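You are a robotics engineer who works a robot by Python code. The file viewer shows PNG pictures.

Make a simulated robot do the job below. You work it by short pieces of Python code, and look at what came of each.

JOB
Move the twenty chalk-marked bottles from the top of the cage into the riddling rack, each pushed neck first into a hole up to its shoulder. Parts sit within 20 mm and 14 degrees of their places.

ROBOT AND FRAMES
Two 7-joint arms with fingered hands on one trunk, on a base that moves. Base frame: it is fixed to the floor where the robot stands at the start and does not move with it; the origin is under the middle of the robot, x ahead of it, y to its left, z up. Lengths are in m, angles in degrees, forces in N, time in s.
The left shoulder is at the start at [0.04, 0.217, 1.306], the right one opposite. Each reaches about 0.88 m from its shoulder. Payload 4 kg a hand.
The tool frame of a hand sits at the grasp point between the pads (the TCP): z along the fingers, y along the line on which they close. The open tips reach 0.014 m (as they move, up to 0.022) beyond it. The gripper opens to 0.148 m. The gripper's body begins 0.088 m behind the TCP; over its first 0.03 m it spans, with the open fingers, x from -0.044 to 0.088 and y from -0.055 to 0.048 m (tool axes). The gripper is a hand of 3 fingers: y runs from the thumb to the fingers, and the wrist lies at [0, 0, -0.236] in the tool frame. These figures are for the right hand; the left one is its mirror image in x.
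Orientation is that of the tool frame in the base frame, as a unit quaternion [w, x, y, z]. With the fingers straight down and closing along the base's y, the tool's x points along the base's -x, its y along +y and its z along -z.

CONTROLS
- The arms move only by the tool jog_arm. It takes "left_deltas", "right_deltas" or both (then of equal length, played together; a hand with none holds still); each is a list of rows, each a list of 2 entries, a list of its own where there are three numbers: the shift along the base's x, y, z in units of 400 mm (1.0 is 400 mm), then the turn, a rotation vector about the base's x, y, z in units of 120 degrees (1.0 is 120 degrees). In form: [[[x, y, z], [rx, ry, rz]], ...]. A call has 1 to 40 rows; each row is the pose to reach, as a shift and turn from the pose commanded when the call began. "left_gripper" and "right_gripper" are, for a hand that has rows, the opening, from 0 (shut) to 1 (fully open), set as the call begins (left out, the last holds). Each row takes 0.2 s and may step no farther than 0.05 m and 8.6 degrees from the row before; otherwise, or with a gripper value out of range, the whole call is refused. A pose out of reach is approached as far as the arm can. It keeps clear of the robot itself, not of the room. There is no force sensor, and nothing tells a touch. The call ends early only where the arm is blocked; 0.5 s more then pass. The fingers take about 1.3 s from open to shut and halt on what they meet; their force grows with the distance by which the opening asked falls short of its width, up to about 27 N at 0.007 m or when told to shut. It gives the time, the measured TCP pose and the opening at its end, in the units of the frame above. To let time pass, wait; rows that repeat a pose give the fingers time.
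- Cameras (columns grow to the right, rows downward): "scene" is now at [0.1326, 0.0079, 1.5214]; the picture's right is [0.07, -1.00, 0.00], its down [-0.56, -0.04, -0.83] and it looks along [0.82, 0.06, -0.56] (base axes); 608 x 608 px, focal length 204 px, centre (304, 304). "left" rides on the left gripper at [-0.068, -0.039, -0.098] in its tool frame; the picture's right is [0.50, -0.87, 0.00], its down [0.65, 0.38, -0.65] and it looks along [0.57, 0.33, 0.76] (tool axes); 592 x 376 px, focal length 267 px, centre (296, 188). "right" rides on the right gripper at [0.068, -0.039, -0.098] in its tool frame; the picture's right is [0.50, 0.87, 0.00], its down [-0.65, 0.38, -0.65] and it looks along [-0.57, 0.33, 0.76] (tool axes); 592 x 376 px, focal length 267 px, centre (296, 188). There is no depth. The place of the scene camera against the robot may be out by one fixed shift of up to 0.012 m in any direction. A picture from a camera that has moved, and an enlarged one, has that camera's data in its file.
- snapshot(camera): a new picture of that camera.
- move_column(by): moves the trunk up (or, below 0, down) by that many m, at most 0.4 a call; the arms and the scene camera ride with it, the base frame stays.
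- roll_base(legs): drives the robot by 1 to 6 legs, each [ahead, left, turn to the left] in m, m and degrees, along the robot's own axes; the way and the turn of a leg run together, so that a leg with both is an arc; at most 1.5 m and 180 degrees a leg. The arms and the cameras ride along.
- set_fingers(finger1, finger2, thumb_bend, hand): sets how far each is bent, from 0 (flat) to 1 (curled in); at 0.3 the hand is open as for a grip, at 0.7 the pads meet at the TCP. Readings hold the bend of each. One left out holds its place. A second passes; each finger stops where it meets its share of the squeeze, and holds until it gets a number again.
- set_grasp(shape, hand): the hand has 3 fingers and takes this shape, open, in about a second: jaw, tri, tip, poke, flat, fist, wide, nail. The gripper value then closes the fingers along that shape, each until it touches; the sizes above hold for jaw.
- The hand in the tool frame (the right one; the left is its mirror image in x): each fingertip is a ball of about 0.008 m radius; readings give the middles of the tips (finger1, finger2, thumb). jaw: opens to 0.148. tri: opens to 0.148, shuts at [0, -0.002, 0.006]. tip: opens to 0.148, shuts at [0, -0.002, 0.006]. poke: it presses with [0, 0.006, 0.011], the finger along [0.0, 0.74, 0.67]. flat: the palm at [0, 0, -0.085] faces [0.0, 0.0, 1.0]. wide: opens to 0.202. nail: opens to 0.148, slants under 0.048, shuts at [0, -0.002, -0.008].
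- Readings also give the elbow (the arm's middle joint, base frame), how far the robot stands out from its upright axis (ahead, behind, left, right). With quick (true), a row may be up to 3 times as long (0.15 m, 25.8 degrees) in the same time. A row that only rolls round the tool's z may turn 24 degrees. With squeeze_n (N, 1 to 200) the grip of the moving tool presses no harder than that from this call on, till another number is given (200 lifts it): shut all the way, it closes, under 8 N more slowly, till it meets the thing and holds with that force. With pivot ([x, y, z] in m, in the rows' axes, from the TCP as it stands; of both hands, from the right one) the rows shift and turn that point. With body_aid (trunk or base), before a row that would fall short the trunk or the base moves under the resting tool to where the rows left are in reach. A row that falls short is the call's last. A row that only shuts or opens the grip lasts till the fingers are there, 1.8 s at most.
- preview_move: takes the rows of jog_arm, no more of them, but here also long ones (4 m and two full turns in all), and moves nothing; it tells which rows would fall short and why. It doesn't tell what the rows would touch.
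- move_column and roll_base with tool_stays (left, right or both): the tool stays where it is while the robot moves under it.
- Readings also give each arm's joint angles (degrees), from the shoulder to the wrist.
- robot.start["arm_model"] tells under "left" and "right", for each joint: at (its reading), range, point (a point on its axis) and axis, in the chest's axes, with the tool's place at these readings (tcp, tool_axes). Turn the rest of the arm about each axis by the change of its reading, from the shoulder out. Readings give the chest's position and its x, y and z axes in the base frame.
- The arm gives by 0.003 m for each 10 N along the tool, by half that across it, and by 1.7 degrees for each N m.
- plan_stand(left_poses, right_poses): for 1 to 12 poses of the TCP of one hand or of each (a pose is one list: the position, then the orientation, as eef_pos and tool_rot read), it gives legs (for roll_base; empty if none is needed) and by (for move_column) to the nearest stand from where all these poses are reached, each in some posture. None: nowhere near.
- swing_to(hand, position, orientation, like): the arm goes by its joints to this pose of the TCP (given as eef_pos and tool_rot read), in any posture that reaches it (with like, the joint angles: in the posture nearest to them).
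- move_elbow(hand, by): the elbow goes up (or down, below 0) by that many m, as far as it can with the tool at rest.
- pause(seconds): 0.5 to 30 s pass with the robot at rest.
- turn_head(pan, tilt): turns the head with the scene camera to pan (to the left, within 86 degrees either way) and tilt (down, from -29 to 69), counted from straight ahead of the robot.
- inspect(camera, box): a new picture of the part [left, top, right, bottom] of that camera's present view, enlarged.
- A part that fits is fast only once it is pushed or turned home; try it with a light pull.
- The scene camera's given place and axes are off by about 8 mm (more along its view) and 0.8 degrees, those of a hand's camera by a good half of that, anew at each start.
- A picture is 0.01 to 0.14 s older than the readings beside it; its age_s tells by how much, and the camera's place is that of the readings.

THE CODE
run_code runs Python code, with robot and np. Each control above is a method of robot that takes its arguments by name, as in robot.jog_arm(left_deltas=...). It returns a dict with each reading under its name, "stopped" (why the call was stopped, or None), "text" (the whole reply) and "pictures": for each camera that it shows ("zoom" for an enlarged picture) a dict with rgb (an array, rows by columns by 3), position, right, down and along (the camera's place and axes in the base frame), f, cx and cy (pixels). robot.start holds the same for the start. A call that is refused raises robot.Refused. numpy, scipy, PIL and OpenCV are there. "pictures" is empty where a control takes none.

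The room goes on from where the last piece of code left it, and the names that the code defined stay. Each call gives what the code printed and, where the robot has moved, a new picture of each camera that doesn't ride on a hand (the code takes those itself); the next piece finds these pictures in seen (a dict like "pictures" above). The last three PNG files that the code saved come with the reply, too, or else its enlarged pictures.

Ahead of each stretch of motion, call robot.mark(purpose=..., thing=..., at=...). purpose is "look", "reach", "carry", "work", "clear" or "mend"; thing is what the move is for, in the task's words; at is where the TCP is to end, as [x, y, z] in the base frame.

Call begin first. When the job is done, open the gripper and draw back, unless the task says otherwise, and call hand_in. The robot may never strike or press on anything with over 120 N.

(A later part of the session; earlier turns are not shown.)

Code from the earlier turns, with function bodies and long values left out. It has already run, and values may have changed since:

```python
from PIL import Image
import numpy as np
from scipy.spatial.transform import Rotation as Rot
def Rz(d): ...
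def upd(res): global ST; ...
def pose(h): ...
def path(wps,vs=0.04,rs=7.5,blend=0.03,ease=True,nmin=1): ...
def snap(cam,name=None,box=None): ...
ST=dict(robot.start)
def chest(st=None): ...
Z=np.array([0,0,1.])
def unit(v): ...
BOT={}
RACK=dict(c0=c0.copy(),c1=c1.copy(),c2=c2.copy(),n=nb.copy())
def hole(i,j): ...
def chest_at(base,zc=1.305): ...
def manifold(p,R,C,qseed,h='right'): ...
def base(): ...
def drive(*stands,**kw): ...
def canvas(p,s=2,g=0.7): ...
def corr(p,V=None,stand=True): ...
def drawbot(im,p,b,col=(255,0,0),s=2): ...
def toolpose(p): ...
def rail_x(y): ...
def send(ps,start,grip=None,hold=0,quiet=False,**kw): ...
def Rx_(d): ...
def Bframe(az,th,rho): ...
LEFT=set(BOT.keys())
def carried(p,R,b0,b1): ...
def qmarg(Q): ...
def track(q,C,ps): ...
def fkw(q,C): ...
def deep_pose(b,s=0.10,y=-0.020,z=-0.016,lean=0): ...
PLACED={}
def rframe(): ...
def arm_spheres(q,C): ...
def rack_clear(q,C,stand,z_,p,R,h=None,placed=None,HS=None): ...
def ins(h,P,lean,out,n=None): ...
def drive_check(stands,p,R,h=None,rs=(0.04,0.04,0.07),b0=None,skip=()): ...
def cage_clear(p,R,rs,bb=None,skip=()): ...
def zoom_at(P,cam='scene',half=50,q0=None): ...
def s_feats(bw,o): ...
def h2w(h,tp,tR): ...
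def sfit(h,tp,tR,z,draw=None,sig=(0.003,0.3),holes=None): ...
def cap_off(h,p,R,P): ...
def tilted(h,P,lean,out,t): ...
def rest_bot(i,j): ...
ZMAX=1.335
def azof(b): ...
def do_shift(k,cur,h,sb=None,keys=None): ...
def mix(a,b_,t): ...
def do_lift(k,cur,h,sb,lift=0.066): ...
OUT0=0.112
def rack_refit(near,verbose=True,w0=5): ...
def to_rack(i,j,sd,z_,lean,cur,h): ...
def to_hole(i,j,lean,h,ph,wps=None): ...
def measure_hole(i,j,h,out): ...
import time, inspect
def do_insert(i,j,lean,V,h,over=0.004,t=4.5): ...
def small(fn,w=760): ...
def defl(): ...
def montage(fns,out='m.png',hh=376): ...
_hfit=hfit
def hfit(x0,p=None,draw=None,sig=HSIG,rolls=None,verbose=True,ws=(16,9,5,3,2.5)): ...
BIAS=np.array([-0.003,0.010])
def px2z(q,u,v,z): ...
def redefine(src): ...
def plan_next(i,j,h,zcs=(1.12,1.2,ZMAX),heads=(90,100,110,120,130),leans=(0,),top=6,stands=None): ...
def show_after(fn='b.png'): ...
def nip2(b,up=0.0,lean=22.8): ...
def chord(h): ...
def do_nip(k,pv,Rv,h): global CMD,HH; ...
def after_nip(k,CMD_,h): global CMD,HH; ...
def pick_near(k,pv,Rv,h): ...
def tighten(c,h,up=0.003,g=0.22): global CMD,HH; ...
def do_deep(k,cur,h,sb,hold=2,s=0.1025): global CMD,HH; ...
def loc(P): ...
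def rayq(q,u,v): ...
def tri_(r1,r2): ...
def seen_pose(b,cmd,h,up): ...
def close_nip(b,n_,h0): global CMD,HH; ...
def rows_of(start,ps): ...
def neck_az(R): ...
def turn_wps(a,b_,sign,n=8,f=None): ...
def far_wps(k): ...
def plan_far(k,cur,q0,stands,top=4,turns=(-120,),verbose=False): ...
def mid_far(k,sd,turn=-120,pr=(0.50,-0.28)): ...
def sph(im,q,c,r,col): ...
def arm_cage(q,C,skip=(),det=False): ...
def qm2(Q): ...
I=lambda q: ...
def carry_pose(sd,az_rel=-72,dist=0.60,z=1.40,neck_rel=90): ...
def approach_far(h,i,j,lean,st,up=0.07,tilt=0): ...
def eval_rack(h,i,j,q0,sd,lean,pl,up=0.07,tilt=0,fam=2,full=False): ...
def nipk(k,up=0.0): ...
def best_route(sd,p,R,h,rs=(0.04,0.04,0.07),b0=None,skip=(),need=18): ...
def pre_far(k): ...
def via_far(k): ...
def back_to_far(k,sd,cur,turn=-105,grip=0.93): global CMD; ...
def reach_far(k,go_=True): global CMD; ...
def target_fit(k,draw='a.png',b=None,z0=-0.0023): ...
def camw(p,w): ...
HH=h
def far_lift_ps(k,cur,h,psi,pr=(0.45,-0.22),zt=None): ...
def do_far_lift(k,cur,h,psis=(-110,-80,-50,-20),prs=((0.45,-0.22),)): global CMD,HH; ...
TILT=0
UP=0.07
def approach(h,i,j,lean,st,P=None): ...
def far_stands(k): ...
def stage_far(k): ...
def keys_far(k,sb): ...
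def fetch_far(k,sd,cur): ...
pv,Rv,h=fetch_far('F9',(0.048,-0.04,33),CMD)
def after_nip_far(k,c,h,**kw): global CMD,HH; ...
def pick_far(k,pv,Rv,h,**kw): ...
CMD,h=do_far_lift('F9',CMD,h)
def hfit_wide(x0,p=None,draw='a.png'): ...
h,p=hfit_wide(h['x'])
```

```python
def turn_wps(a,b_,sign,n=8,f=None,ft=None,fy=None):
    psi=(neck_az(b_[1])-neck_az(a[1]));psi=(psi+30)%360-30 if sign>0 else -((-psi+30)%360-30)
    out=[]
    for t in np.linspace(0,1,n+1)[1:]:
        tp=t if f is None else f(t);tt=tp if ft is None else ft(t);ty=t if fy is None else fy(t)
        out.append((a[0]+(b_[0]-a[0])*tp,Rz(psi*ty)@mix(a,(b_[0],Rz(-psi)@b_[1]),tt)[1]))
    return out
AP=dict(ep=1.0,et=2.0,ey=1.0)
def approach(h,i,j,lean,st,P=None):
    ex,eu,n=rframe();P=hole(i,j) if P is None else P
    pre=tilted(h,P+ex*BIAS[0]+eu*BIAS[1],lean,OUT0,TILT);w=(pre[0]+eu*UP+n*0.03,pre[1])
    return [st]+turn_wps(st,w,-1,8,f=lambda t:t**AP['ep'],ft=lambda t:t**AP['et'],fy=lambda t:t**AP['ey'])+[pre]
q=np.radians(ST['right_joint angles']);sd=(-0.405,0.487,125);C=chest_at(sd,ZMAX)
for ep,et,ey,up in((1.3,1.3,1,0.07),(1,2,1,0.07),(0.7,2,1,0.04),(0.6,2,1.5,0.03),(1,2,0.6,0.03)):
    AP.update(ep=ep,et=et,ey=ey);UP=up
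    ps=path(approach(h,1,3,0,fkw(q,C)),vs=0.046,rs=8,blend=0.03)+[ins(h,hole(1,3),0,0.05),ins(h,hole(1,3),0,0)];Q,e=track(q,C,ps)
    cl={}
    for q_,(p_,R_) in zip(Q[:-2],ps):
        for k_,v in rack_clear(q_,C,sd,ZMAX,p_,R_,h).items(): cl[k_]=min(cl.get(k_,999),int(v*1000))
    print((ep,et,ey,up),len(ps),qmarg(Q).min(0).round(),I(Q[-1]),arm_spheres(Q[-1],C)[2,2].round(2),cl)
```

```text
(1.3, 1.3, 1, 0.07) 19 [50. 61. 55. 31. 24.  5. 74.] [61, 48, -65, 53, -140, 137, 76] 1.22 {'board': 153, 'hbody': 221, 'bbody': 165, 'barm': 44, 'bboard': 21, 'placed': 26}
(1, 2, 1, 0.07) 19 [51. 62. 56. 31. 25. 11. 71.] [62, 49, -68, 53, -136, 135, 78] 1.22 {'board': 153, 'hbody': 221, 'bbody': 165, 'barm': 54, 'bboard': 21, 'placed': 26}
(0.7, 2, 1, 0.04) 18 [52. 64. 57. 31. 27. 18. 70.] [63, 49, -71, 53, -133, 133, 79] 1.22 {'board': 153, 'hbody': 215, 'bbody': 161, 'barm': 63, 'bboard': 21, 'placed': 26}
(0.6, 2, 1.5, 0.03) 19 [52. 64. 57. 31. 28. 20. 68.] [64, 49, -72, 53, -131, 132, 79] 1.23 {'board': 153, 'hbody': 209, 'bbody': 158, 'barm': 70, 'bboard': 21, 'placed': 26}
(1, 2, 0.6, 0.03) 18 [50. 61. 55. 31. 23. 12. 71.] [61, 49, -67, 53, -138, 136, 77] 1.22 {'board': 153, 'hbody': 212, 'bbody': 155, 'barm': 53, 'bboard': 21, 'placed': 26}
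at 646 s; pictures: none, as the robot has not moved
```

```python
AP.update(ep=0.7,et=2,ey=1.2);UP=0.04
do_deep.__defaults__=(2,0.1012,0.075)
redefine(inspect.getsource(do_far_lift).replace("h1,p=hfit(h['x']+np.array([0,0.001,-0.002,0,0,0]),draw='a.png',rolls=h['x'][5]+np.arange(-12,12,1.))","h1,p=hfit_wide(h['x']+np.array([-0.002,0.002,-0.002,0,0,0]))"))
redefine(inspect.getsource(to_hole).replace("rs=7.5,blend=0.04","rs=8.0,blend=0.03"))
def hfit_good(x0,p=None,draw='a.png'):
    h1,p=hfit(x0,p,draw)
    if h1['inl'][2]<5 or sum(h1['inl'])<55: h1,p=hfit_wide(x0,p,draw)
    return h1,p
redefine(inspect.getsource(measure_hole).replace("hfit(h['x'],draw='a.png')","hfit_good(h['x']+np.array([-0.0015,0,0,-1,1.2,0]))"))
h,ph=to_rack(1,3,(-0.405,0.485,125),ZMAX,0,CMD,h)
V,h,inl=to_hole(1,3,0,h,ph);montage(['a.png','b.png'],hh=420)
```

```text
route [[-0.28, 0.12, 78.9], [-0.4, 0.48, 125.0]] {'floor': 27, 'front': 71, 'side': 28, 'low': 50, 'top': 49, 'b_top': 32, 'b_side': 26, 'b_rail': 54}
drive [[-0.055, 0.37, 46.1], [0.397, 0.047, 46.1]] -> [ -0.4125   0.4892 125.3   ] err [-0.0075  0.0042  0.3   ] dt 5.8
in hand s 0.1038 y -0.0181 z -0.0146 yaw 0.87 pitch -2.44 roll -30.0 cap [-0.2109 -0.015  -0.0236] inl [8, 6, 7, 18, 21, 4]
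  rack refit: holes 9 rms 0.12 moved mm [ 0.2 -0.7 -2.5] rot [-0.05 -0.01 -0.01]
  rows 17 e 0.0001 margin 19.0 {'board': 153, 'hbody': 214, 'bbody': 162, 'barm': 67, 'bboard': 21, 'placed': 26}
t 656.9 p [-0.3176  1.0036  1.0287] err mm [ 1.2 -0.2  1.1] deg [-0.  -0.3  0.1] J [  61   64  -67   91 -122  131  104] elbow z 1.254 w 0.0721 bend [0.62, 0.62, 0.43] tips [[11, 27, 2], [-13, 28, 2], [-1, -66, 4]]
in hand s 0.1032 y -0.0183 z -0.0145 yaw 0.29 pitch -1.98 roll -30.0 cap [-0.2117 -0.0172 -0.0218] inl [8, 7, 7, 18, 21, 6]
  rack refit: holes 7 rms 0.12 moved mm [ 0.7 -0.6  0.3] rot [ 0.01  0.01 -0.04]
scene fit shift mm [-2.7  4.2  0.3] along view 1.9 rot [-0.03 -0.04 -0.04] inl [1, 10, 3]
  cap off [-2.3 11.6 18.4  0.5 -0.4]
at 657 s; pictures: scene, m.png
```

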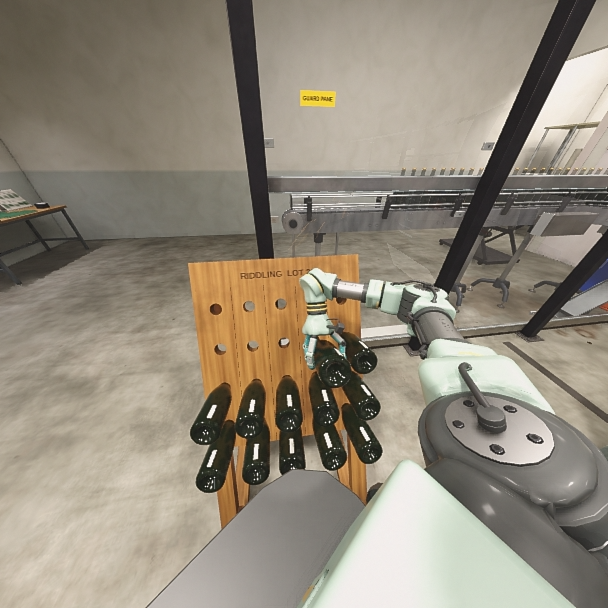

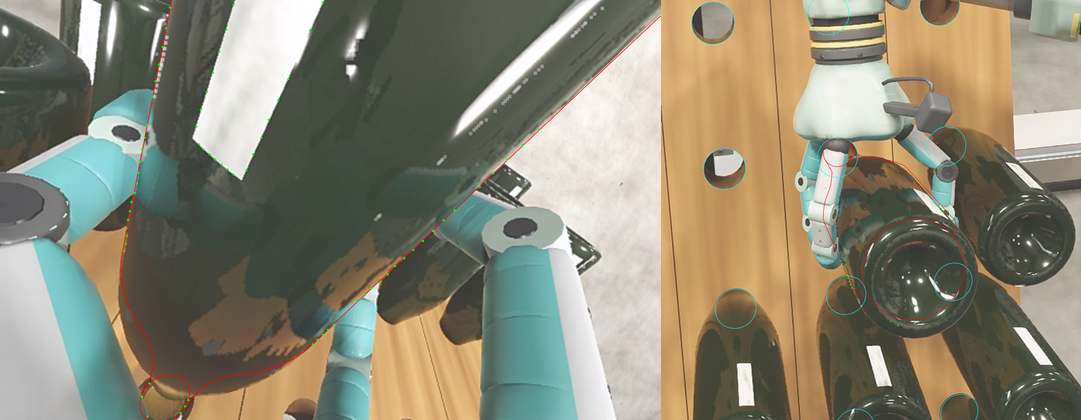

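```python
OFF=np.array([0.0003,-0.0042,-0.0021]);ROFF=Rot.from_rotvec(np.radians([0.07,0.02,-0.02])).as_matrix()
redefine(inspect.getsource(s_feats).replace("@u>0.25","@u>0.12"))
redefine(inspect.getsource(sfit).replace("for w in(10,6,3,2):","for w in(4,3,2):"))
def measure_hole(i,j,h,out):
    h1,ph=hfit_good(h['x']+np.array([-0.0015,0,0,-1,1.2,0]));rack_refit(hole(i,j),w0=3);P=hole(i,j)
    z=zoom_at(P+RACK['n']*(0.07+out),half=56);tp,tR=toolpose(ph);(pv,Rv),inl=sfit(h1,tp+OFF,ROFF@tR,z,'b.png',sig=(0.0015,0.2))
    print('  cap off',cap_off(h1,pv,Rv,P),'by readings',cap_off(h1,tp+OFF,ROFF@tR,P)[:3]);return (pv,Rv),h1,inl
def check_seat(i,j,h):
    h1,ph=hfit(h['x'],draw='a.png');P=hole(i,j);tp,tR=toolpose(ph)
    z=zoom_at(P+RACK['n']*0.09,half=56);(pv,Rv),inl=sfit(h1,tp+OFF+np.array([-0.0005,0.001,-0.0004]),ROFF@tR,z,'b.png',sig=(0.0015,0.2))
    co=cap_off(h1,pv,Rv,P);print('  seated: cap off',co);return h1,co
h['x']=h['x']-np.array([-0.0015,0,0,-1,1.2,0])
V,h,inl=measure_hole(1,3,h,OUT0);small('b.png',900);small('a.png',592)
```

```text
in hand s 0.1032 y -0.0183 z -0.0145 yaw 0.33 pitch -2.02 roll -30.0 cap [-0.2117 -0.0171 -0.022 ] inl [8, 7, 7, 19, 21, 5]
  rack refit: holes 7 rms 0.13 moved mm [0. 0. 0.] rot [ 0. -0.  0.]
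scene fit shift mm [-0.3 -0.3  0.6] along view -0.7 rot [ 0.02  0.01 -0.04] inl [10, 10, 4, 4, 8, 10, 12]
  cap off [-0.   6.2 25.1  0.5 -0.3] by readings [ 0.2  5.8 24.6]
at 657 s; pictures: b.png, a.png
```

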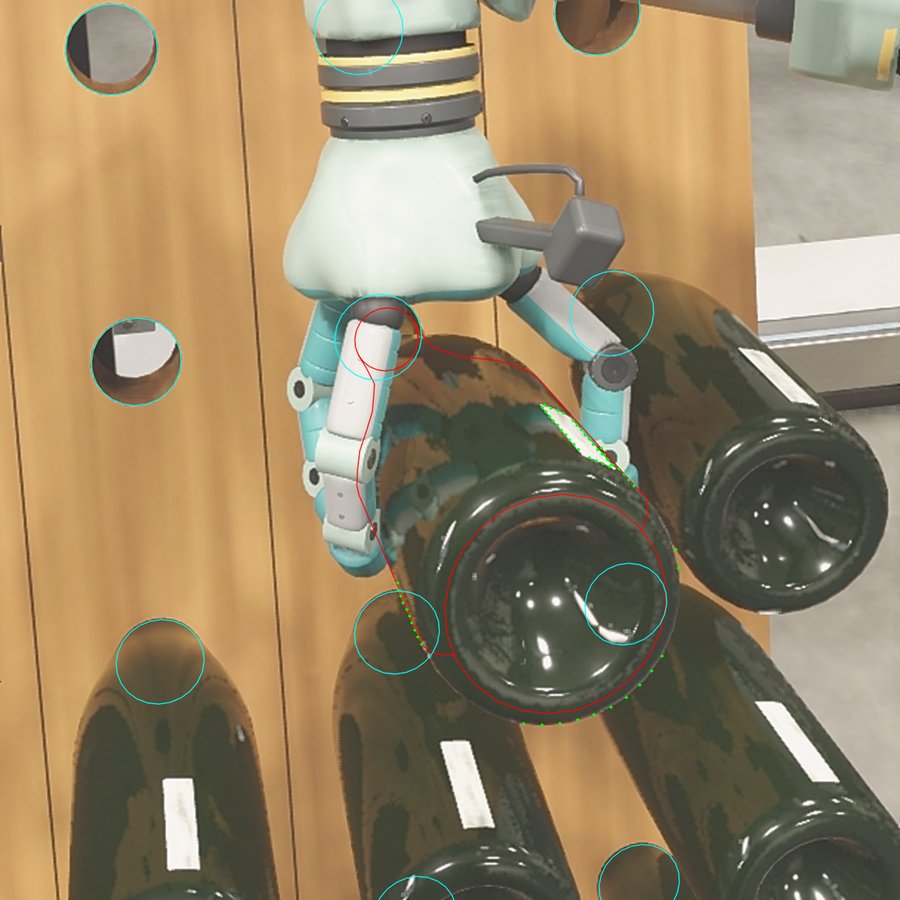

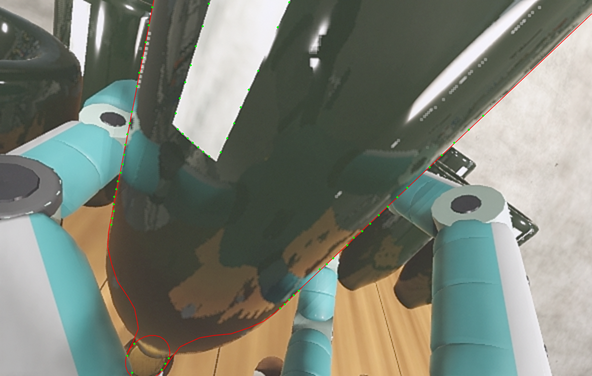

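```python
def seat(i,j,lean,V,h):
    global CMD,HH
    CMD,h,co=do_insert(i,j,lean,V,h);HH=h;assert -94<co[2]<-83 and abs(co[0])<5.5,'not seated?'
    PLACED[i,j]=rest_bot(i,j);return CMD,h
CMD,h=seat(1,3,0,V,h);montage(['a.png','b.png'],hh=300)
RT=dict(ep=1.4,et=0.5,ey=0.85)
def ret_wps(a,end): return turn_wps(a,end,1,8,f=lambda t:t**RT['ep'],ft=lambda t:t**RT['et'],fy=lambda t:t**RT['ey'])
redefine(inspect.getsource(plan_far).replace("turn_wps(w[-1],end,1)","ret_wps(w[-1],end)"))
redefine(inspect.getsource(back_to_far).replace("turn_wps(w[-1],end,1)","ret_wps(w[-1],end)"))
def far_stands(k):
    y=BOT[k]['base'][1];ys=sorted({round(float(np.clip(y+d,-0.09,0.245)),2) for d in(0.0,0.06,0.12,0.18,-0.06,-0.12)})
    return [(x,yy,hd_) for x in(0.015,0.03,0.045) for yy in ys for hd_ in(28,34,40,46,52)]
q=np.radians(ST['right_joint angles'])
for r_ in plan_far('F8',CMD,q,far_stands('F8'),6,turns=(-105,)): print(r_)
```

```text
t 659.8 p [-0.3197  1.0939  0.9588] err mm [-1.7 -1.7  6.4] deg [-0.7 -0.3 -1.3] J [  64   52  -73   59 -127  124   87] elbow z 1.2354 w 0.0717 bend [0.62, 0.63, 0.43] tips [[13, 27, 2], [-11, 27, 1], [-1, -66, 4]]
in hand s 0.1046 y -0.0184 z -0.0145 yaw 0.99 pitch -2.32 roll -30.0 cap [-0.2102 -0.0148 -0.023 ] inl [7, 6, 7, 17, 22, 2]
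scene fit shift mm [1.4 0.4 0.5] along view 0.1 rot [-0.    0.02  0.  ] inl [10, 10, 4, 4, 10, 3, 15]
  seated: cap off [ -0.5   7.4 -85.2   0.5   4.2]
(14.1, 20, 6, (0.045, -0.02, 34), -105, 19, 0.618, [116, 65, -103, 58, -104, 116, -101])
(13.6, 19, 6, (0.03, -0.08, 40), -105, 18, 0.615, [117, 68, -103, 60, -105, 114, -94])
(12.6, 19, 6, (0.03, -0.09, 40), -105, 16, 0.614, [116, 67, -102, 61, -105, 114, -93])
(12.5, 16, 4, (0.015, -0.09, 40), -105, 20, 0.628, [115, 64, -103, 54, -105, 114, -97])
(12.3, 16, 4, (0.015, -0.08, 40), -105, 20, 0.629, [116, 65, -104, 54, -105, 115, -99])
(11.9, 16, 4, (0.03, -0.08, 34), -105, 21, 0.628, [111, 58, -99, 54, -104, 113, -96])
at 662 s; pictures: scene, m.png
```

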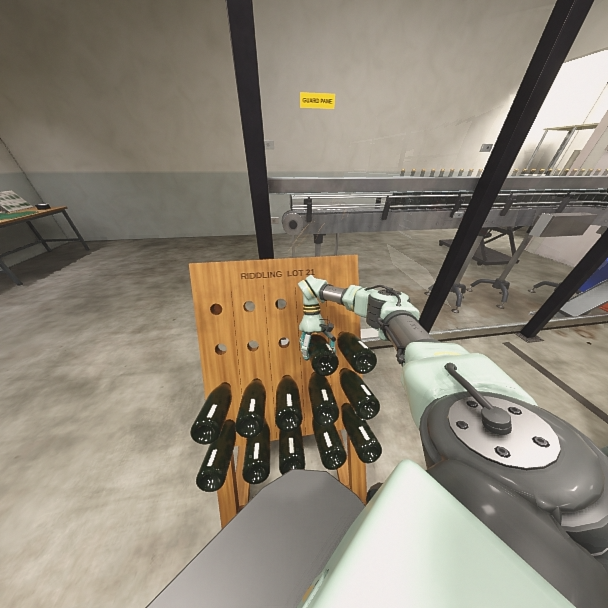

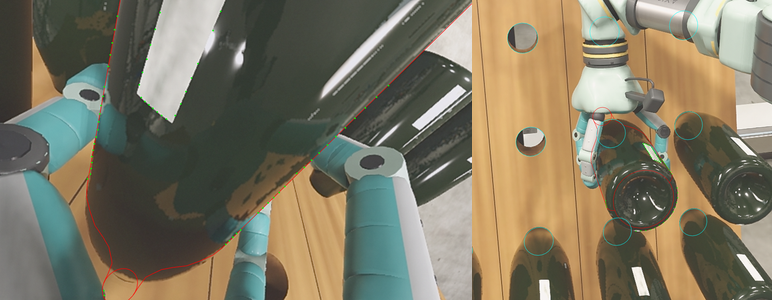

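```python
RC=dict(ep=1.0)
redefine(inspect.getsource(plan_far).replace("turn_wps(mid,pk[0],1)","turn_wps(mid,pk[0],1,f=lambda t:t**RC['ep'])"))
redefine(inspect.getsource(reach_far).replace("f=lambda t:t)","f=lambda t:t**RC['ep'])"))
for ep,et,ey,rc,turn in((1.4,0.5,0.85,1,-105),(1,1,1,1,-105),(0.7,1.5,1,1,-105),(1.4,0.5,2,1,-105),(1.4,0.5,0.5,1,-105),(1.4,0.5,0.85,0.5,-105),(1.4,0.5,0.85,2,-105),(1.4,0.5,0.85,1,-140),(1.4,0.5,0.85,1,-70),(2,1,0.5,2,-70)):
    RT.update(ep=ep,et=et,ey=ey);RC['ep']=rc;print((ep,et,ey,rc,turn),plan_far('F8',CMD,q,[(0.035,-0.02,36)],1,turns=(turn,)))
```

```text
(1.4, 0.5, 0.85, 1, -105) [(14.5, 20, 6, (0.035, -0.02, 36), -105, 19, 0.623, [117, 67, -105, 56, -105, 117, -103])]
(1, 1, 1, 1, -105) [(12.5, 17, 6, (0.035, -0.02, 36), -105, 20, 0.623, [118, 67, -106, 56, -105, 117, -103])]
(0.7, 1.5, 1, 1, -105) [(6.9, 11, 6, (0.035, -0.02, 36), -105, 20, 0.623, [118, 67, -106, 56, -105, 117, -103])]
(1.4, 0.5, 2, 1, -105) [(14.3, 19, 3, (0.035, -0.02, 36), -105, 20, 0.623, [118, 67, -106, 56, -104, 116, -103])]
(1.4, 0.5, 0.5, 1, -105) [(13.9, 19, 6, (0.035, -0.02, 36), -105, 19, 0.623, [117, 67, -105, 56, -105, 117, -103])]
(1.4, 0.5, 0.85, 0.5, -105) [(15.0, 20, 6, (0.035, -0.02, 36), -105, 20, 0.623, [118, 67, -105, 56, -105, 117, -103])]
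(1.4, 0.5, 0.85, 2, -105) [(14.5, 20, 6, (0.035, -0.02, 36), -105, 19, 0.623, [117, 67, -105, 56, -105, 117, -103])]
(1.4, 0.5, 0.85, 1, -140) [(10.4, 15, 6, (0.035, -0.02, 36), -140, 20, 0.623, [118, 67, -107, 56, -104, 116, -103])]
(1.4, 0.5, 0.85, 1, -70) [(14.9, 20, 4, (0.035, -0.02, 36), -70, 19, 0.623, [117, 67, -104, 56, -106, 117, -103])]
(2, 1, 0.5, 2, -70) [(14.9, 20, 4, (0.035, -0.02, 36), -70, 19, 0.623, [117, 67, -104, 56, -106, 117, -103])]
at 662 s; pictures: none, as the robot has not moved
```

```python
RT.update(ep=1.4,et=0.5,ey=0.85);RC['ep']=1.0
pv,Rv,h=fetch_far('F8',(0.033,-0.025,36),CMD);montage(['a.png','b.png'],hh=420)
```

```text
rows 19 e 0.0001 margin 21.0 {'board': 37, 'hbody': 243, 'placed': 13} [[-0.28, 0.13, 80.65], [0.03, -0.02, 36.0]] {'floor': 29, 'front': 54, 'side': 29, 'low': 50, 'top': 27}
t 668.2 p [-0.5161  1.0562  1.3436] err mm [0.9 3.9 0.9] deg [-0.  -0.2 -0.3] J [ 117   35  -90   76 -127  142   38] elbow z 1.476 w 0.1373 bend [0.33, 0.33, 0.33] tips [[66, 37, 6], [-67, 38, 6], [0, -77, 6]]
drive [[-0.39, -0.049, -44.65], [0.034, -0.356, -44.65]] -> [ 0.032  -0.0277 35.9   ] err [-0.001  -0.0027 -0.1   ] dt 5.1
right t 673.3 p [0.603  0.083  1.3432] q [-0.001, -0.618, 0.786, 0.0] w 0.1373 bend [0.33, 0.33, 0.33] J [117.3, 35.5, -90.2, 76.6, -127.0, 142.4, 38.0] elbow [0.5253, -0.1691, 1.4777] base [0.032, -0.0277, 35.9] chest z 1.3298
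  rest (1, 3) depth 87.4 yaw -0.5 sag 6.3 roll -30 [10, 10, 4, 4, 10, 10, 16]
rows 14 e 0.0002 margin [34. 59. 19. 14. 37. 23. 48.] reach 0.631 (20, 'front') {'front': 212, 'side': 201, 'low': 50, 'top': 13} | every row is in reach | expect [129, 51, -119, 36, -113, 134, -120]
t 677.4 p [ 0.765  -0.1736  1.3516] err mm [-0.8 -0.4 -0.9] deg [ 0.1 -0.1 -0.2] J [ 130   53 -119   39 -112  133 -118] elbow z 1.4752 w 0.1373 bend [0.33, 0.33, 0.33] tips [[66, 37, 6], [-67, 38, 6], [0, -77, 6]]
  elbow [0.5081, -0.2912, 1.4752]
in hand s 0.1074 y -0.0052 z 0.0820 yaw 0.19 pitch -0.27 roll -10.2 cap [-0.2076 -0.0045  0.081 ] inl [9, 7, 7, 18, 26, 11]
  hand seen - given mm [-0.3  0.1 -2.2] used [-0.3  0.1 -2.2] deg [ 0.   -0.01  0.06]
at 677 s; pictures: scene, m.png
```

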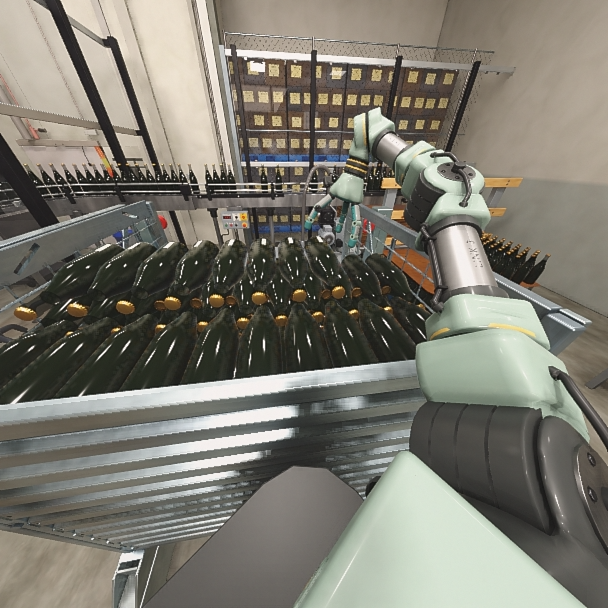

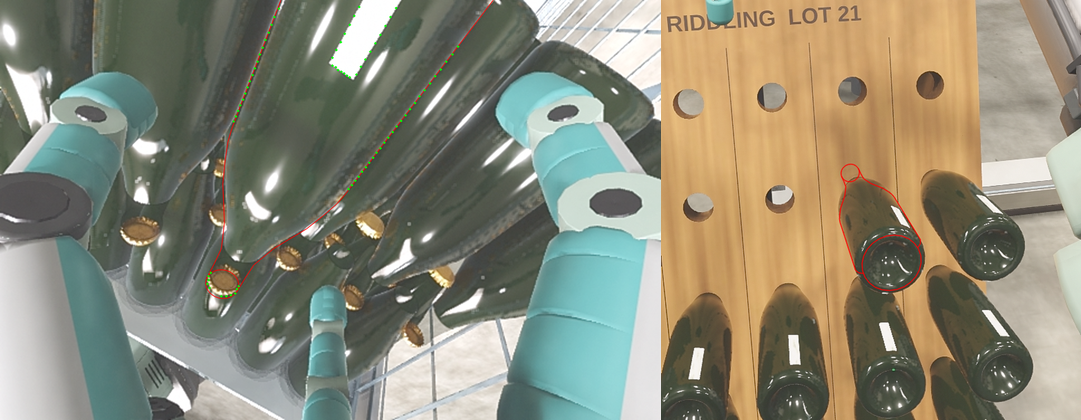

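```python
CMD,h=pick_far('F8',pv,Rv,h);small('a.png',592)
r=plan_next(1,2,h,zcs=(ZMAX,),heads=(125,130,135,140,145),leans=(0,-10),top=5)
```

```text
t 679.3 p [ 0.7685 -0.1665  1.2641] err mm [-1.1 -1.5  4.7] deg [-0.2 -0.4  0.1] J [ 118   64 -107   53 -104  116 -104] elbow z 1.4124 w 0.1266 bend [0.35, 0.36, 0.36] tips [[63, 36, 6], [-62, 36, 6], [1, -72, 6]]
in hand s 0.1042 y -0.0203 z 0.0014 yaw -0.20 pitch 0.15 roll -17.5 cap [-0.2108 -0.021   0.0019] inl [10, 7, 7, 17, 25, 9]
  close1 680.7 [0.48, 0.38, 0.37] [1.2, -0.6]
  close2 681.9 [0.57, 0.53, 0.41] [11.9, 7.6] [0.0034 0.0062 0.0053]
in hand s 0.1022 y -0.0206 z -0.0003 yaw -0.61 pitch 0.68 roll -17.4 cap [-0.2128 -0.0229  0.0022] inl [10, 8, 7, 12, 22, 11]
  chord mm -5.3
  elbow [0.51, -0.3356, 1.4154]
  rows 11 {'front': 362, 'side': 129, 'low': 32, 'top': 17, 'b_top': 23, 'b_side': 156, 'b_rail': 205} margin 18.0
t 684.8 p [ 0.7726 -0.2636  1.271 ] err mm [ 1.2 -3.4  2.9] deg [ 0.2 -0.5  0.3] J [ 128   63 -122   47 -117  127 -120] elbow z 1.437 w 0.081 bend [0.58, 0.52, 0.4] tips [[23, 26, 5], [-35, 23, 7], [-1, -72, 3]]
in hand s 0.1012 y -0.0229 z 0.0006 yaw -1.81 pitch 1.13 roll -16.9 cap [-0.2137 -0.0297  0.0049] inl [11, 6, 7, 12, 22, 11]
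  staged off mm [-1.1  2.4 -1.6] ax [-0.     0.027 -0.009]
t 687.2 p [ 0.7717 -0.2606  1.2582] err mm [-0.5 -1.3 -0.5] deg [-0.2 -0.2 -0.1] J [ 128   62 -123   52 -122  125 -114] elbow z 1.4367 w 0.1339 bend [0.34, 0.34, 0.34] tips [[65, 38, 6], [-65, 36, 5], [-1, -75, 6]]
in hand s 0.1012 y -0.0221 z -0.0137 yaw -0.08 pitch -0.13 roll -7.4 cap [-0.2138 -0.0224 -0.0142] inl [12, 10, 7, 18, 22, 7]
  close1 688.8 [0.53, 0.53, 0.38] [3.2, 3.8]
  close2 689.6 [0.58, 0.58, 0.43] [11.4, 12.7]
  psi -105 (0.52, -0.27) rows 18 e 0.0001 m 12 {'front': 239, 'side': 128, 'low': 50, 'top': 27, 'b_top': 15, 'b_side': 147, 'b_rail': 207} self 0.055 arm 33 True
t 694.5 p [0.6102 0.0566 1.3603] err mm [-1.2 -3.1 -1.7] deg [-0.3  0.2 -0.4] J [ 121   38  -93   76 -128  146   32] elbow z 1.4857 w 0.0708 bend [0.64, 0.64, 0.42] tips [[9, 27, 0], [-9, 27, 1], [0, -70, 4]]
in hand s 0.1016 y -0.0199 z -0.0087 yaw 1.33 pitch -6.69 roll -7.0 cap [-0.2119 -0.015  -0.0336] inl [10, 7, 7, 13, 7, 0]
Traceback (most recent call last):
  File "code220", line 1, in <module>
    CMD,h=pick_far('F8',pv,Rv,h);small('a.png',592)
          ~~~~~~~~^^^^^^^^^^^^^^
  File "code211", line 10, in pick_far
    c,h=do_nip(k,pv,Rv,h);print('  elbow',ST['right_elbow']);return after_nip_far(k,c,h,**kw)
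                                                                    ~~~~~~~~~~~~~^^^^^^^^^^^^
  File "code211", line 7, in after_nip_far
    return do_far_lift(k,CMD,h,**kw)
AssertionError: slipped
at 695 s; pictures: scene, a.png
```

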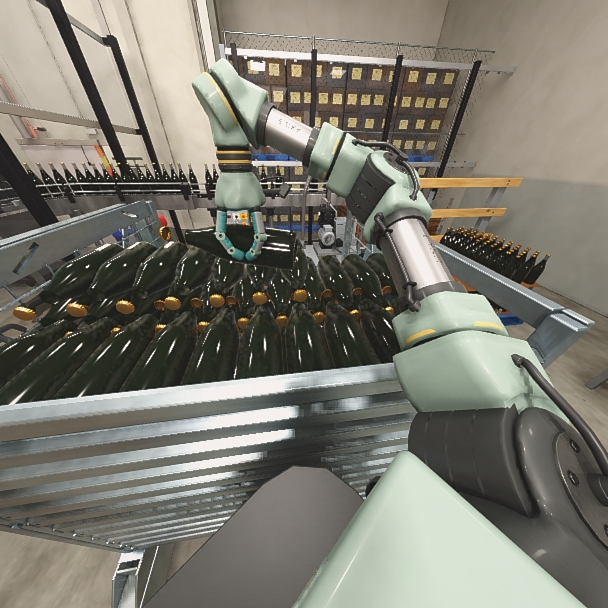

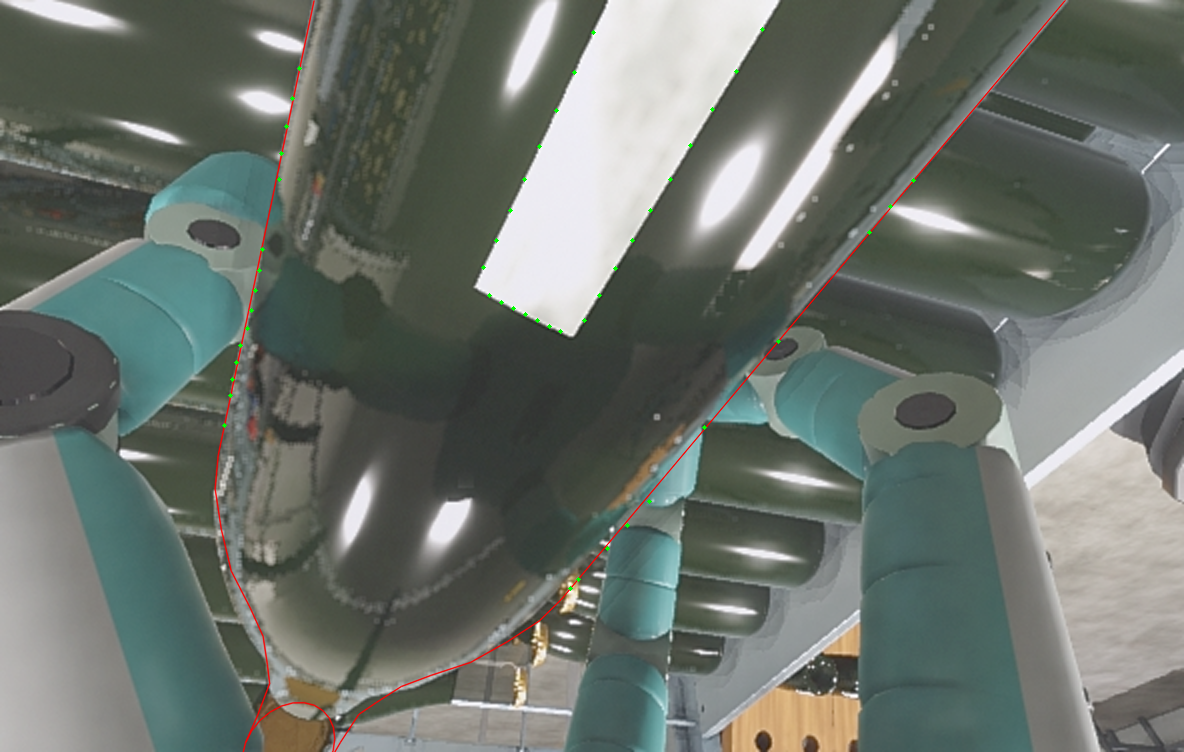

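```python
p=snap('right');best=None
for pt in(-6,-7.5,-9,-10.5):
    for zz in(-0.008,-0.011,-0.014):
        for yw in(0,1.5):
            x=np.array([0.1016,-0.0199,zz,yw,pt,-7]);b_,_=_hfit(x,p,None,np.array([0.004,0.003,0.003,2,2,30]),x[5]+np.arange(-10,10,1.),False);sc=sum(b_['inl'])
            if best is None or sc>best[0]: best=(sc,x)
h,p=_hfit(best[1],p,'a.png',np.array([0.004,0.003,0.003,2,2,30]),best[1][5]+np.arange(-10,10,1.),True)
tp,tR=toolpose(p);bw=h2w(h,tp+Z*-0.002,tR);z=zoom_at(bw['base']+bw['ax']*0.15,half=80);qs=corr(z);im=canvas(qs,2);drawbot(im,qs,bw);Image.fromarray(im[200:900]).save('b.png');small('a.png',800)
print(ST['right_fingertips'],defl(),chord(h))
```

```text
in hand s 0.1017 y -0.0203 z -0.0073 yaw 0.84 pitch -5.72 roll -6.9 cap [-0.2123 -0.0172 -0.0285] inl [10, 8, 7, 16, 22, 3]
[[0.0093, 0.0273, 0.0003], [-0.0091, 0.027, 0.0009], [-0.0004, -0.0701, 0.004]] [19.0, 18.8] -0.009573804610179273
at 695 s; pictures: b.png, a.png
```

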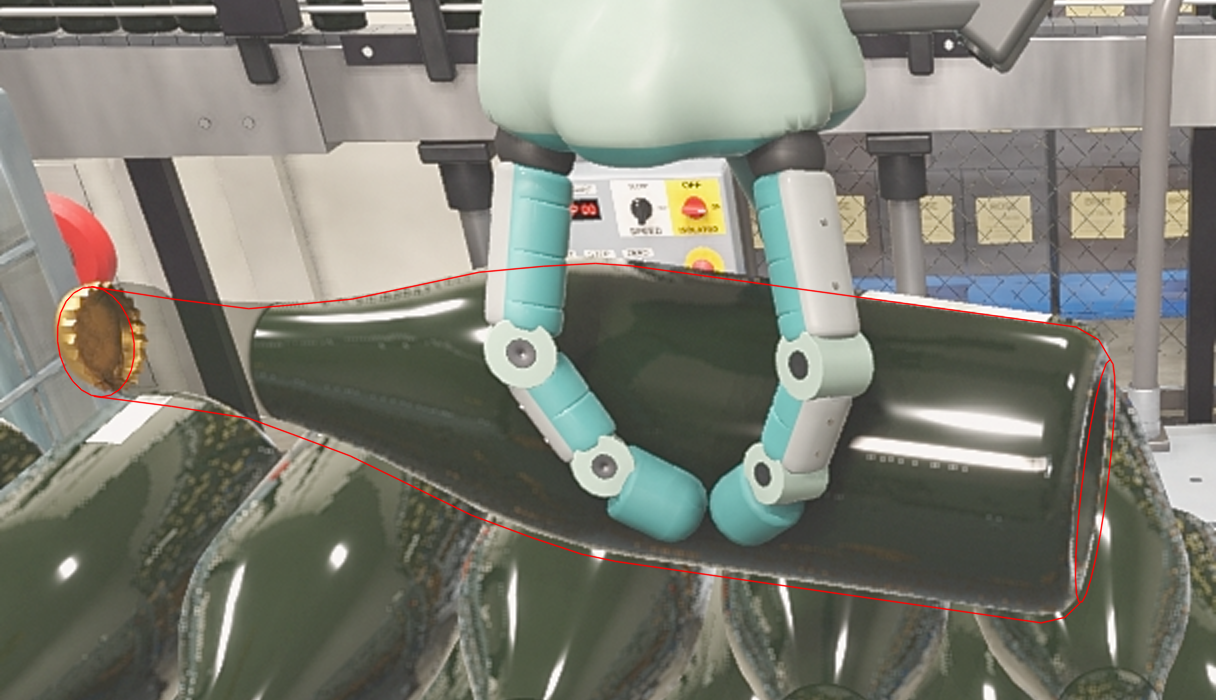

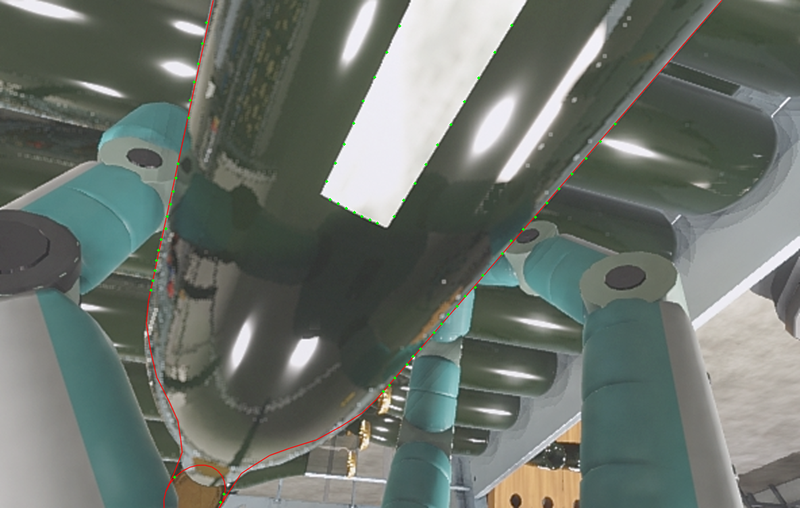

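```python
print(sorted(LEFT));cur=CMD;C=chest();q=np.radians(ST['right_joint angles'])
def near_groove(k): 
    b=BOT[k];x=rail_x(b['base'][1])+0.02;return dict(base=b['base']+b['ax']*(x-b['base'][0]),ax=b['ax'])
def hold_pose(h,b_,up=0.0,lean=0):
    B=Bframe(azof(b_),0,0)@Rx_(-lean);ax=h['ax'];u=unit(-Z+ax*(Z@ax));R=B@np.stack([ax,np.cross(u,ax),u],1).T
    return b_['base']+Z*up-R@h['base'],R
for kg in('N4','N5','N6','N7','N8'):
    g=near_groove(kg);top=hold_pose(h,g,0.095);w=[cur]+turn_wps(cur,top,-1,6)+[hold_pose(h,g,0)];ps=path(w,vs=0.03,rs=6,blend=0.015);d=deep_pose(g,s=0.1005,y=-0.0195,z=-0.0135)
    Q,e=track(q,C,ps+[d,(d[0]+Z*0.07,d[1])]);cl={}
    for p_,R_ in ps:
        for kk,v in cage_clear(p_,R_,[.03,.03,.07],h2w(h,p_,R_)).items(): cl[kk]=min(cl.get(kk,999),v)
    print(kg,len(ps),'e %.4f'%e,qmarg(Q).min(0).round(),I(Q[-2]),cl,min(arm_cage(q_,C,det=True)[::-1] for q_ in Q),round(min(rack_clear(q_,C,tuple(base()),ZMAX,p_,R_,h)[kk] for q_,(p_,R_) in zip(Q,ps) for kk in('barm','bbody')),3))
```

```text
['F1', 'F2', 'F3', 'F4', 'F5', 'F6', 'F7']
N4 17 e 0.0001 [50. 39. 55. 52.  8.  0. 42.] [94, 17, -64, 92, -156, 160, 130] {'front': 77, 'side': 337, 'low': 7, 'top': 29, 'b_top': -8, 'b_side': 329, 'b_rail': 23} (4, 'front') 0.063
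N5 17 e 0.0002 [50. 53. 55. 35. 17.  0. 36.] [93, 31, -62, 109, -147, 160, 136] {'front': 77, 'side': 410, 'low': 7, 'top': 27, 'b_top': -9, 'b_side': 336, 'b_rail': 23} (1, 'front') 0.061
N6 17 e 0.0001 [50. 60. 55. 22. 26.  0. 35.] [93, 45, -59, 122, -138, 159, 137] {'front': 77, 'side': 371, 'low': 7, 'top': 26, 'b_top': -9, 'b_side': 340, 'b_rail': 23} (1, 'front') 0.06
N7 17 e 0.0002 [49. 61. 55. 14. 30.  0. 38.] [96, 63, -60, 130, -127, 153, 134] {'front': 77, 'side': 276, 'low': 7, 'top': 27, 'b_top': -9, 'b_side': 288, 'b_rail': 23} (5, 'front') 0.024
N8 17 e 0.0000 [22. 61. 42. 11. 31.  0. 49.] [130, 82, -94, 133, -118, 145, 123] {'front': 77, 'side': 181, 'low': 7, 'top': 39, 'b_top': 29, 'b_side': 194, 'b_rail': 23} (-29, 'right') -0.003
at 695 s; pictures: none, as the robot has not moved
```

```python
def near_groove(kg): 
    b=BOT[kg];x=rail_x(b['base'][1])+0.008;return dict(base=b['base']+b['ax']*(x-b['base'][0]),ax=b['ax'])
def raise_elbow(q,C,dz):
    p,R=fkw(q,C);M=[m for m in manifold(p,R,C,q) if qmarg(m).min()>0];z0_=arm_spheres(q,C)[2,2]
    M=[m for m in M if m[2]<=q[2]+1e-6];return min(M,key=lambda m:abs(arm_spheres(m,C)[2,2]-z0_-dz))
for sd in((-0.13,-0.06,30),(-0.13,-0.06,20),(-0.15,-0.03,36)):
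  Cs=chest_at(sd,ZMAX);c1=carried(*cur,base(),np.array(sd))
  for dz in(0,0.05):
    q1=raise_elbow(q,C,dz) if dz else q
    for kg in('N6','N7','N8'):
        g=near_groove(kg);top=hold_pose(h,g,0.09);w=[c1]+turn_wps(c1,top,-1,6)+[hold_pose(h,g,0)];ps=path(w,vs=0.03,rs=6,blend=0.015);d=deep_pose(g,s=0.1005,y=-0.0195,z=-0.0135)
        Q,e=track(q1,Cs,ps+[d,(d[0]+Z*0.07,d[1])])
        print(sd,dz,kg,len(ps),'e %.4f'%e,qmarg(Q).min(0).round()[2:],I(Q[-2]),min(arm_cage(q_,Cs,det=True)[::-1] for q_ in Q))
print(I(raise_elbow(q,C,0.05)))
```

```text
(-0.13, -0.06, 30) 0 N6 16 e 0.0002 [55. 43. 15.  6. 66.] [97, 35, -71, 84, -149, 151, 106] (27, 'front')
(-0.13, -0.06, 30) 0 N7 16 e 0.0001 [55. 50. 18.  3. 70.] [97, 49, -71, 94, -146, 152, 102] (25, 'front')
(-0.13, -0.06, 30) 0 N8 16 e 0.0002 [51. 46. 19.  1. 78.] [101, 63, -75, 98, -143, 151, 94] (-21, 'rpost')
(-0.13, -0.06, 30) 0.05 N6 16 e 0.0002 [29. 43. 61. 36. 45.] [119, 35, -109, 84, -103, 111, 127] (106, 'front')
(-0.13, -0.06, 30) 0.05 N7 16 e 0.0002 [28. 50. 59. 35. 50.] [124, 49, -113, 94, -105, 113, 122] (91, 'rpost')
(-0.13, -0.06, 30) 0.05 N8 16 e 0.0002 [22. 46. 55. 31. 60.] [132, 61, -119, 98, -109, 118, 112] (46, 'rpost')
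(-0.13, -0.06, 20) 0 N6 14 e 0.0002 [55. 29. 17.  9. 69.] [98, 21, -73, 72, -147, 146, 103] (39, 'front')
(-0.13, -0.06, 20) 0 N7 14 e 0.0002 [55. 42. 18.  7. 73.] [98, 35, -72, 84, -146, 148, 99] (33, 'front')
(-0.13, -0.06, 20) 0 N8 14 e 0.0001 [55. 49. 20.  6. 80.] [99, 48, -74, 89, -144, 148, 92] (-11, 'rpost')
(-0.13, -0.06, 20) 0.05 N6 14 e 0.0002 [30. 29. 64. 35. 52.] [116, 21, -108, 72, -100, 110, 120] (115, 'front')
(-0.13, -0.06, 20) 0.05 N7 14 e 0.0002 [29. 42. 62. 36. 54.] [119, 34, -110, 84, -102, 111, 118] (105, 'rpost')
(-0.13, -0.06, 20) 0.05 N8 14 e 0.0002 [26. 49. 59. 34. 62.] [123, 47, -114, 89, -105, 113, 110] (67, 'rpost')
(-0.15, -0.03, 36) 0 N6 17 e 0.0001 [55. 48. 16.  3. 68.] [98, 48, -72, 89, -148, 152, 104] (25, 'front')
(-0.15, -0.03, 36) 0 N7 17 e 0.0002 [52. 48. 17.  1. 74.] [100, 62, -74, 96, -145, 152, 98] (24, 'front')
(-0.15, -0.03, 36) 0 N8 17 e 0.0001 [36. 46. 16.  0. 82.] [113, 74, -88, 98, -140, 148, 90] (-7, 'rpost')
(-0.15, -0.03, 36) 0.05 N6 17 e 0.0002 [27. 48. 58. 34. 48.] [123, 47, -113, 89, -106, 113, 124] (102, 'front')
(-0.15, -0.03, 36) 0.05 N7 17 e 0.0002 [22. 48. 54. 31. 55.] [131, 60, -119, 96, -110, 118, 117] (86, 'rpost')
(-0.15, -0.03, 36) 0.05 N8 17 e 0.0001 [12. 46. 46. 24. 69.] [143, 71, -129, 98, -117, 126, 103] (33, 'rpost')
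[134, 35, -118, 76, -99, 123, 42]
at 695 s; pictures: none, as the robot has not moved
```

```python
g=near_groove('N8');sd=(-0.13,-0.06,22)
robot.mark(purpose='mend',thing='chalk-marked bottle that slid in the fingers: lay it in a free groove and grip anew',at=hold_pose(h,g,0)[0].tolist())
dc=drive_check([sd],*cur,h);print(dc);assert min(dc.values())>8
b0=base();res=upd(robot.move_elbow(hand='right',by=0.045));print(res['stopped'],ST['right_joint angles'],ST['right_elbow'],pose('right')[0])
res=drive(sd);assert not res['stopped']
h,ph=hfit(h['x'],draw='a.png');print(ST['right_fingertips']);small('a.png',592)
```

```text
{'floor': 50, 'front': 96, 'side': 254, 'low': 50, 'top': 41, 'b_top': 30, 'b_side': 212, 'b_rail': 75}
None [132.2, 35.8, -114.3, 76.2, -102.6, 125.5, 41.1] [0.4948, -0.1971, 1.5327] [0.6103 0.0568 1.3602]
drive [[-0.158, 0.05, -14.0]] -> [-0.132  -0.0629 21.5   ] err [-0.002  -0.0029 -0.5   ] dt 2.3
in hand s 0.1016 y -0.0211 z -0.0061 yaw 0.73 pitch -5.24 roll -6.3 cap [-0.2125 -0.0184 -0.0256] inl [10, 8, 7, 13, 17, 2]
[[0.0096, 0.0257, 0.0002], [-0.0089, 0.0259, 0.0013], [-0.0004, -0.0701, 0.004]]
at 698 s; pictures: scene, a.png
```

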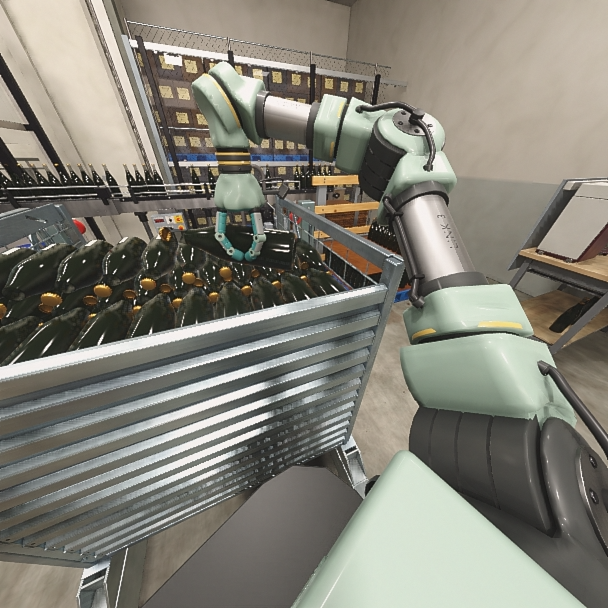

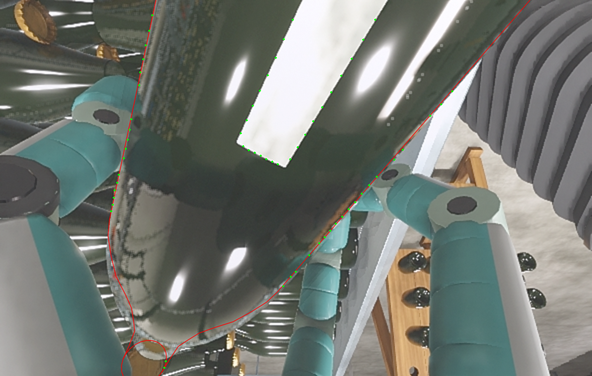

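```python
tp,tR=toolpose(ph);st=(tp+np.array([0.0015,-0.0025,-0.0025]),tR)
top=hold_pose(h,g,0.075);w=[st]+turn_wps(st,top,-1,6)+[hold_pose(h,g,0.012)];ps=path(w,vs=0.026,rs=6.5,blend=0.015)+[hold_pose(h,g,0.003),hold_pose(h,g,-0.001)]
C=chest();Q,e=track(np.radians(ST['right_joint angles']),C,ps);cl={}
for p_,R_ in ps[:-2]:
    for kk,v in cage_clear(p_,R_,[.03,.03,.07],h2w(h,p_,R_)).items(): cl[kk]=min(cl.get(kk,999),v)
print(len(ps),e,qmarg(Q).min(0).round(),cl,min(arm_cage(q_,C,det=True)[::-1] for q_ in Q));assert min(cl.values())>=8
res=send(ps,st);CMD=ps[-1];assert not res['stopped']
h,p=hfit(h['x'],draw='a.png');small('a.png',700);bw=h2w(h,*CMD);print(((bw['base']+bw['ax']*0.1-g['base']-g['ax']*0.1)*1000).round(1),(bw['ax']-g['ax']).round(3))
```

```text
15 0.00019694004672461088 [39. 59. 31. 52. 57. 33. 69.] {'front': 70, 'side': 182, 'low': 20, 'top': 88, 'b_top': 49, 'b_side': 190, 'b_rail': 11} (62, 'rpost')
t 701.5 p [ 0.4562 -0.1758  1.2671] err mm [-2.5  1.2  2.1] deg [-0.1 -0.2 -0.1] J [ 122   48 -110   85 -108  122  104] elbow z 1.4648 w 0.0708 bend [0.64, 0.64, 0.42] tips [[10, 26, 0], [-9, 26, 1], [0, -71, 4]]
in hand s 0.1028 y -0.0206 z -0.0062 yaw 1.57 pitch -4.18 roll -6.4 cap [-0.2116 -0.0148 -0.0217] inl [10, 6, 7, 16, 20, 4]
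[-1.2  0.4 -0.9] [-0.001  0.015 -0.019]
at 702 s; pictures: scene, a.png
```

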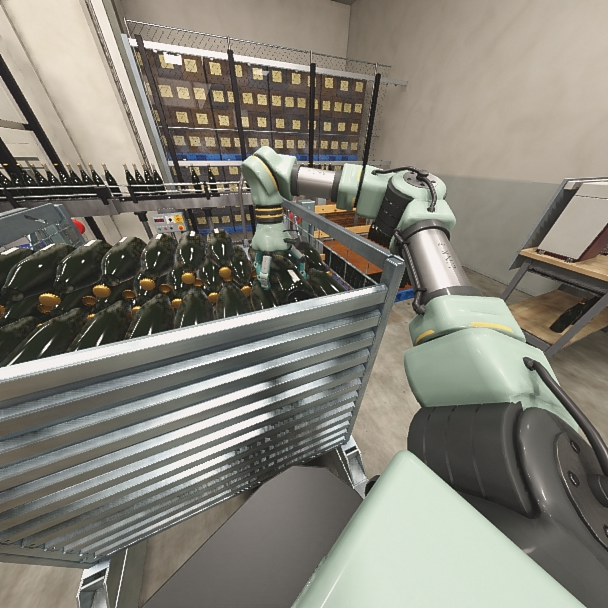

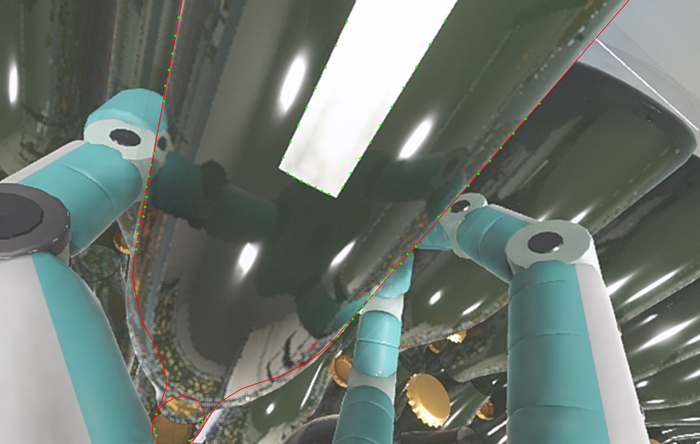

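```python
CMD,h=do_deep('F8',CMD,h,g,hold=3,s=0.1025,r=0.077)
CMD,h=do_lift('F8',CMD,h,g);small('a.png',592)
r=plan_next(1,2,h,zcs=(ZMAX,),heads=(125,130,135,140,145),leans=(0,-10),top=5)
```

```text
t 704.8 p [ 0.4576 -0.1778  1.2609] err mm [-2.4  0.7  2.2] deg [-0.   0.1 -0.3] J [ 121   50 -108   91 -110  118  109] elbow z 1.4566 w 0.1393 bend [0.33, 0.33, 0.32] tips [[66, 39, 6], [-66, 39, 6], [0, -78, 6]]
in hand s 0.1022 y -0.0194 z -0.0108 yaw 0.24 pitch -0.01 roll -6.8 cap [-0.2128 -0.0185 -0.0109] inl [12, 10, 7, 19, 25, 12]
  close1 706.4 [0.51, 0.51, 0.36] [3.1, 3.0]
  close2 707.1 [0.56, 0.56, 0.42] [13.6, 12.9]
t 709.4 p [ 0.4596 -0.1791  1.3301] err mm [-2.4 -0.7  3.4] deg [-0.1  0.1  0. ] J [ 129   46 -111   83 -110  127  100] elbow z 1.4983 w 0.0771 bend [0.56, 0.56, 0.42] tips [[22, 28, 4], [-23, 28, 4], [1, -66, 5]]
in hand s 0.1026 y -0.0174 z -0.0128 yaw 0.40 pitch -0.18 roll -5.9 cap [-0.2124 -0.0159 -0.0134] inl [12, 10, 7, 19, 19, 10]
24.8 34 4 (-0.405, 0.49, 130) 1.335 0 ('placed', 17) [81, 44, -108, 56, -92, 106, 101] {'mark': 1.0, 'rim': 1.0, 'holes': 0.62}
24.4 38 3 (-0.405, 0.49, 135) 1.335 0 ('placed', 17) [81, 52, -109, 62, -90, 102, 104] {'mark': 1.0, 'rim': 1.0, 'holes': 0.62}
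24.4 31 4 (-0.405, 0.49, 125) 1.335 -10 ('placed', 19) [78, 41, -102, 53, -88, 102, 100] {'mark': 1.0, 'rim': 1.0, 'holes': 0.5}
24.0 35 4 (-0.405, 0.49, 140) 1.335 0 ('placed', 17) [82, 60, -112, 68, -88, 99, 107] {'mark': 1.0, 'rim': 1.0, 'holes': 0.62}
24.0 28 4 (-0.44, 0.44, 140) 1.335 0 ('placed', 17) [83, 57, -117, 50, -86, 106, 89] {'mark': 1.0, 'rim': 1.0, 'holes': 0.62}
at 709 s; pictures: scene, a.png
```

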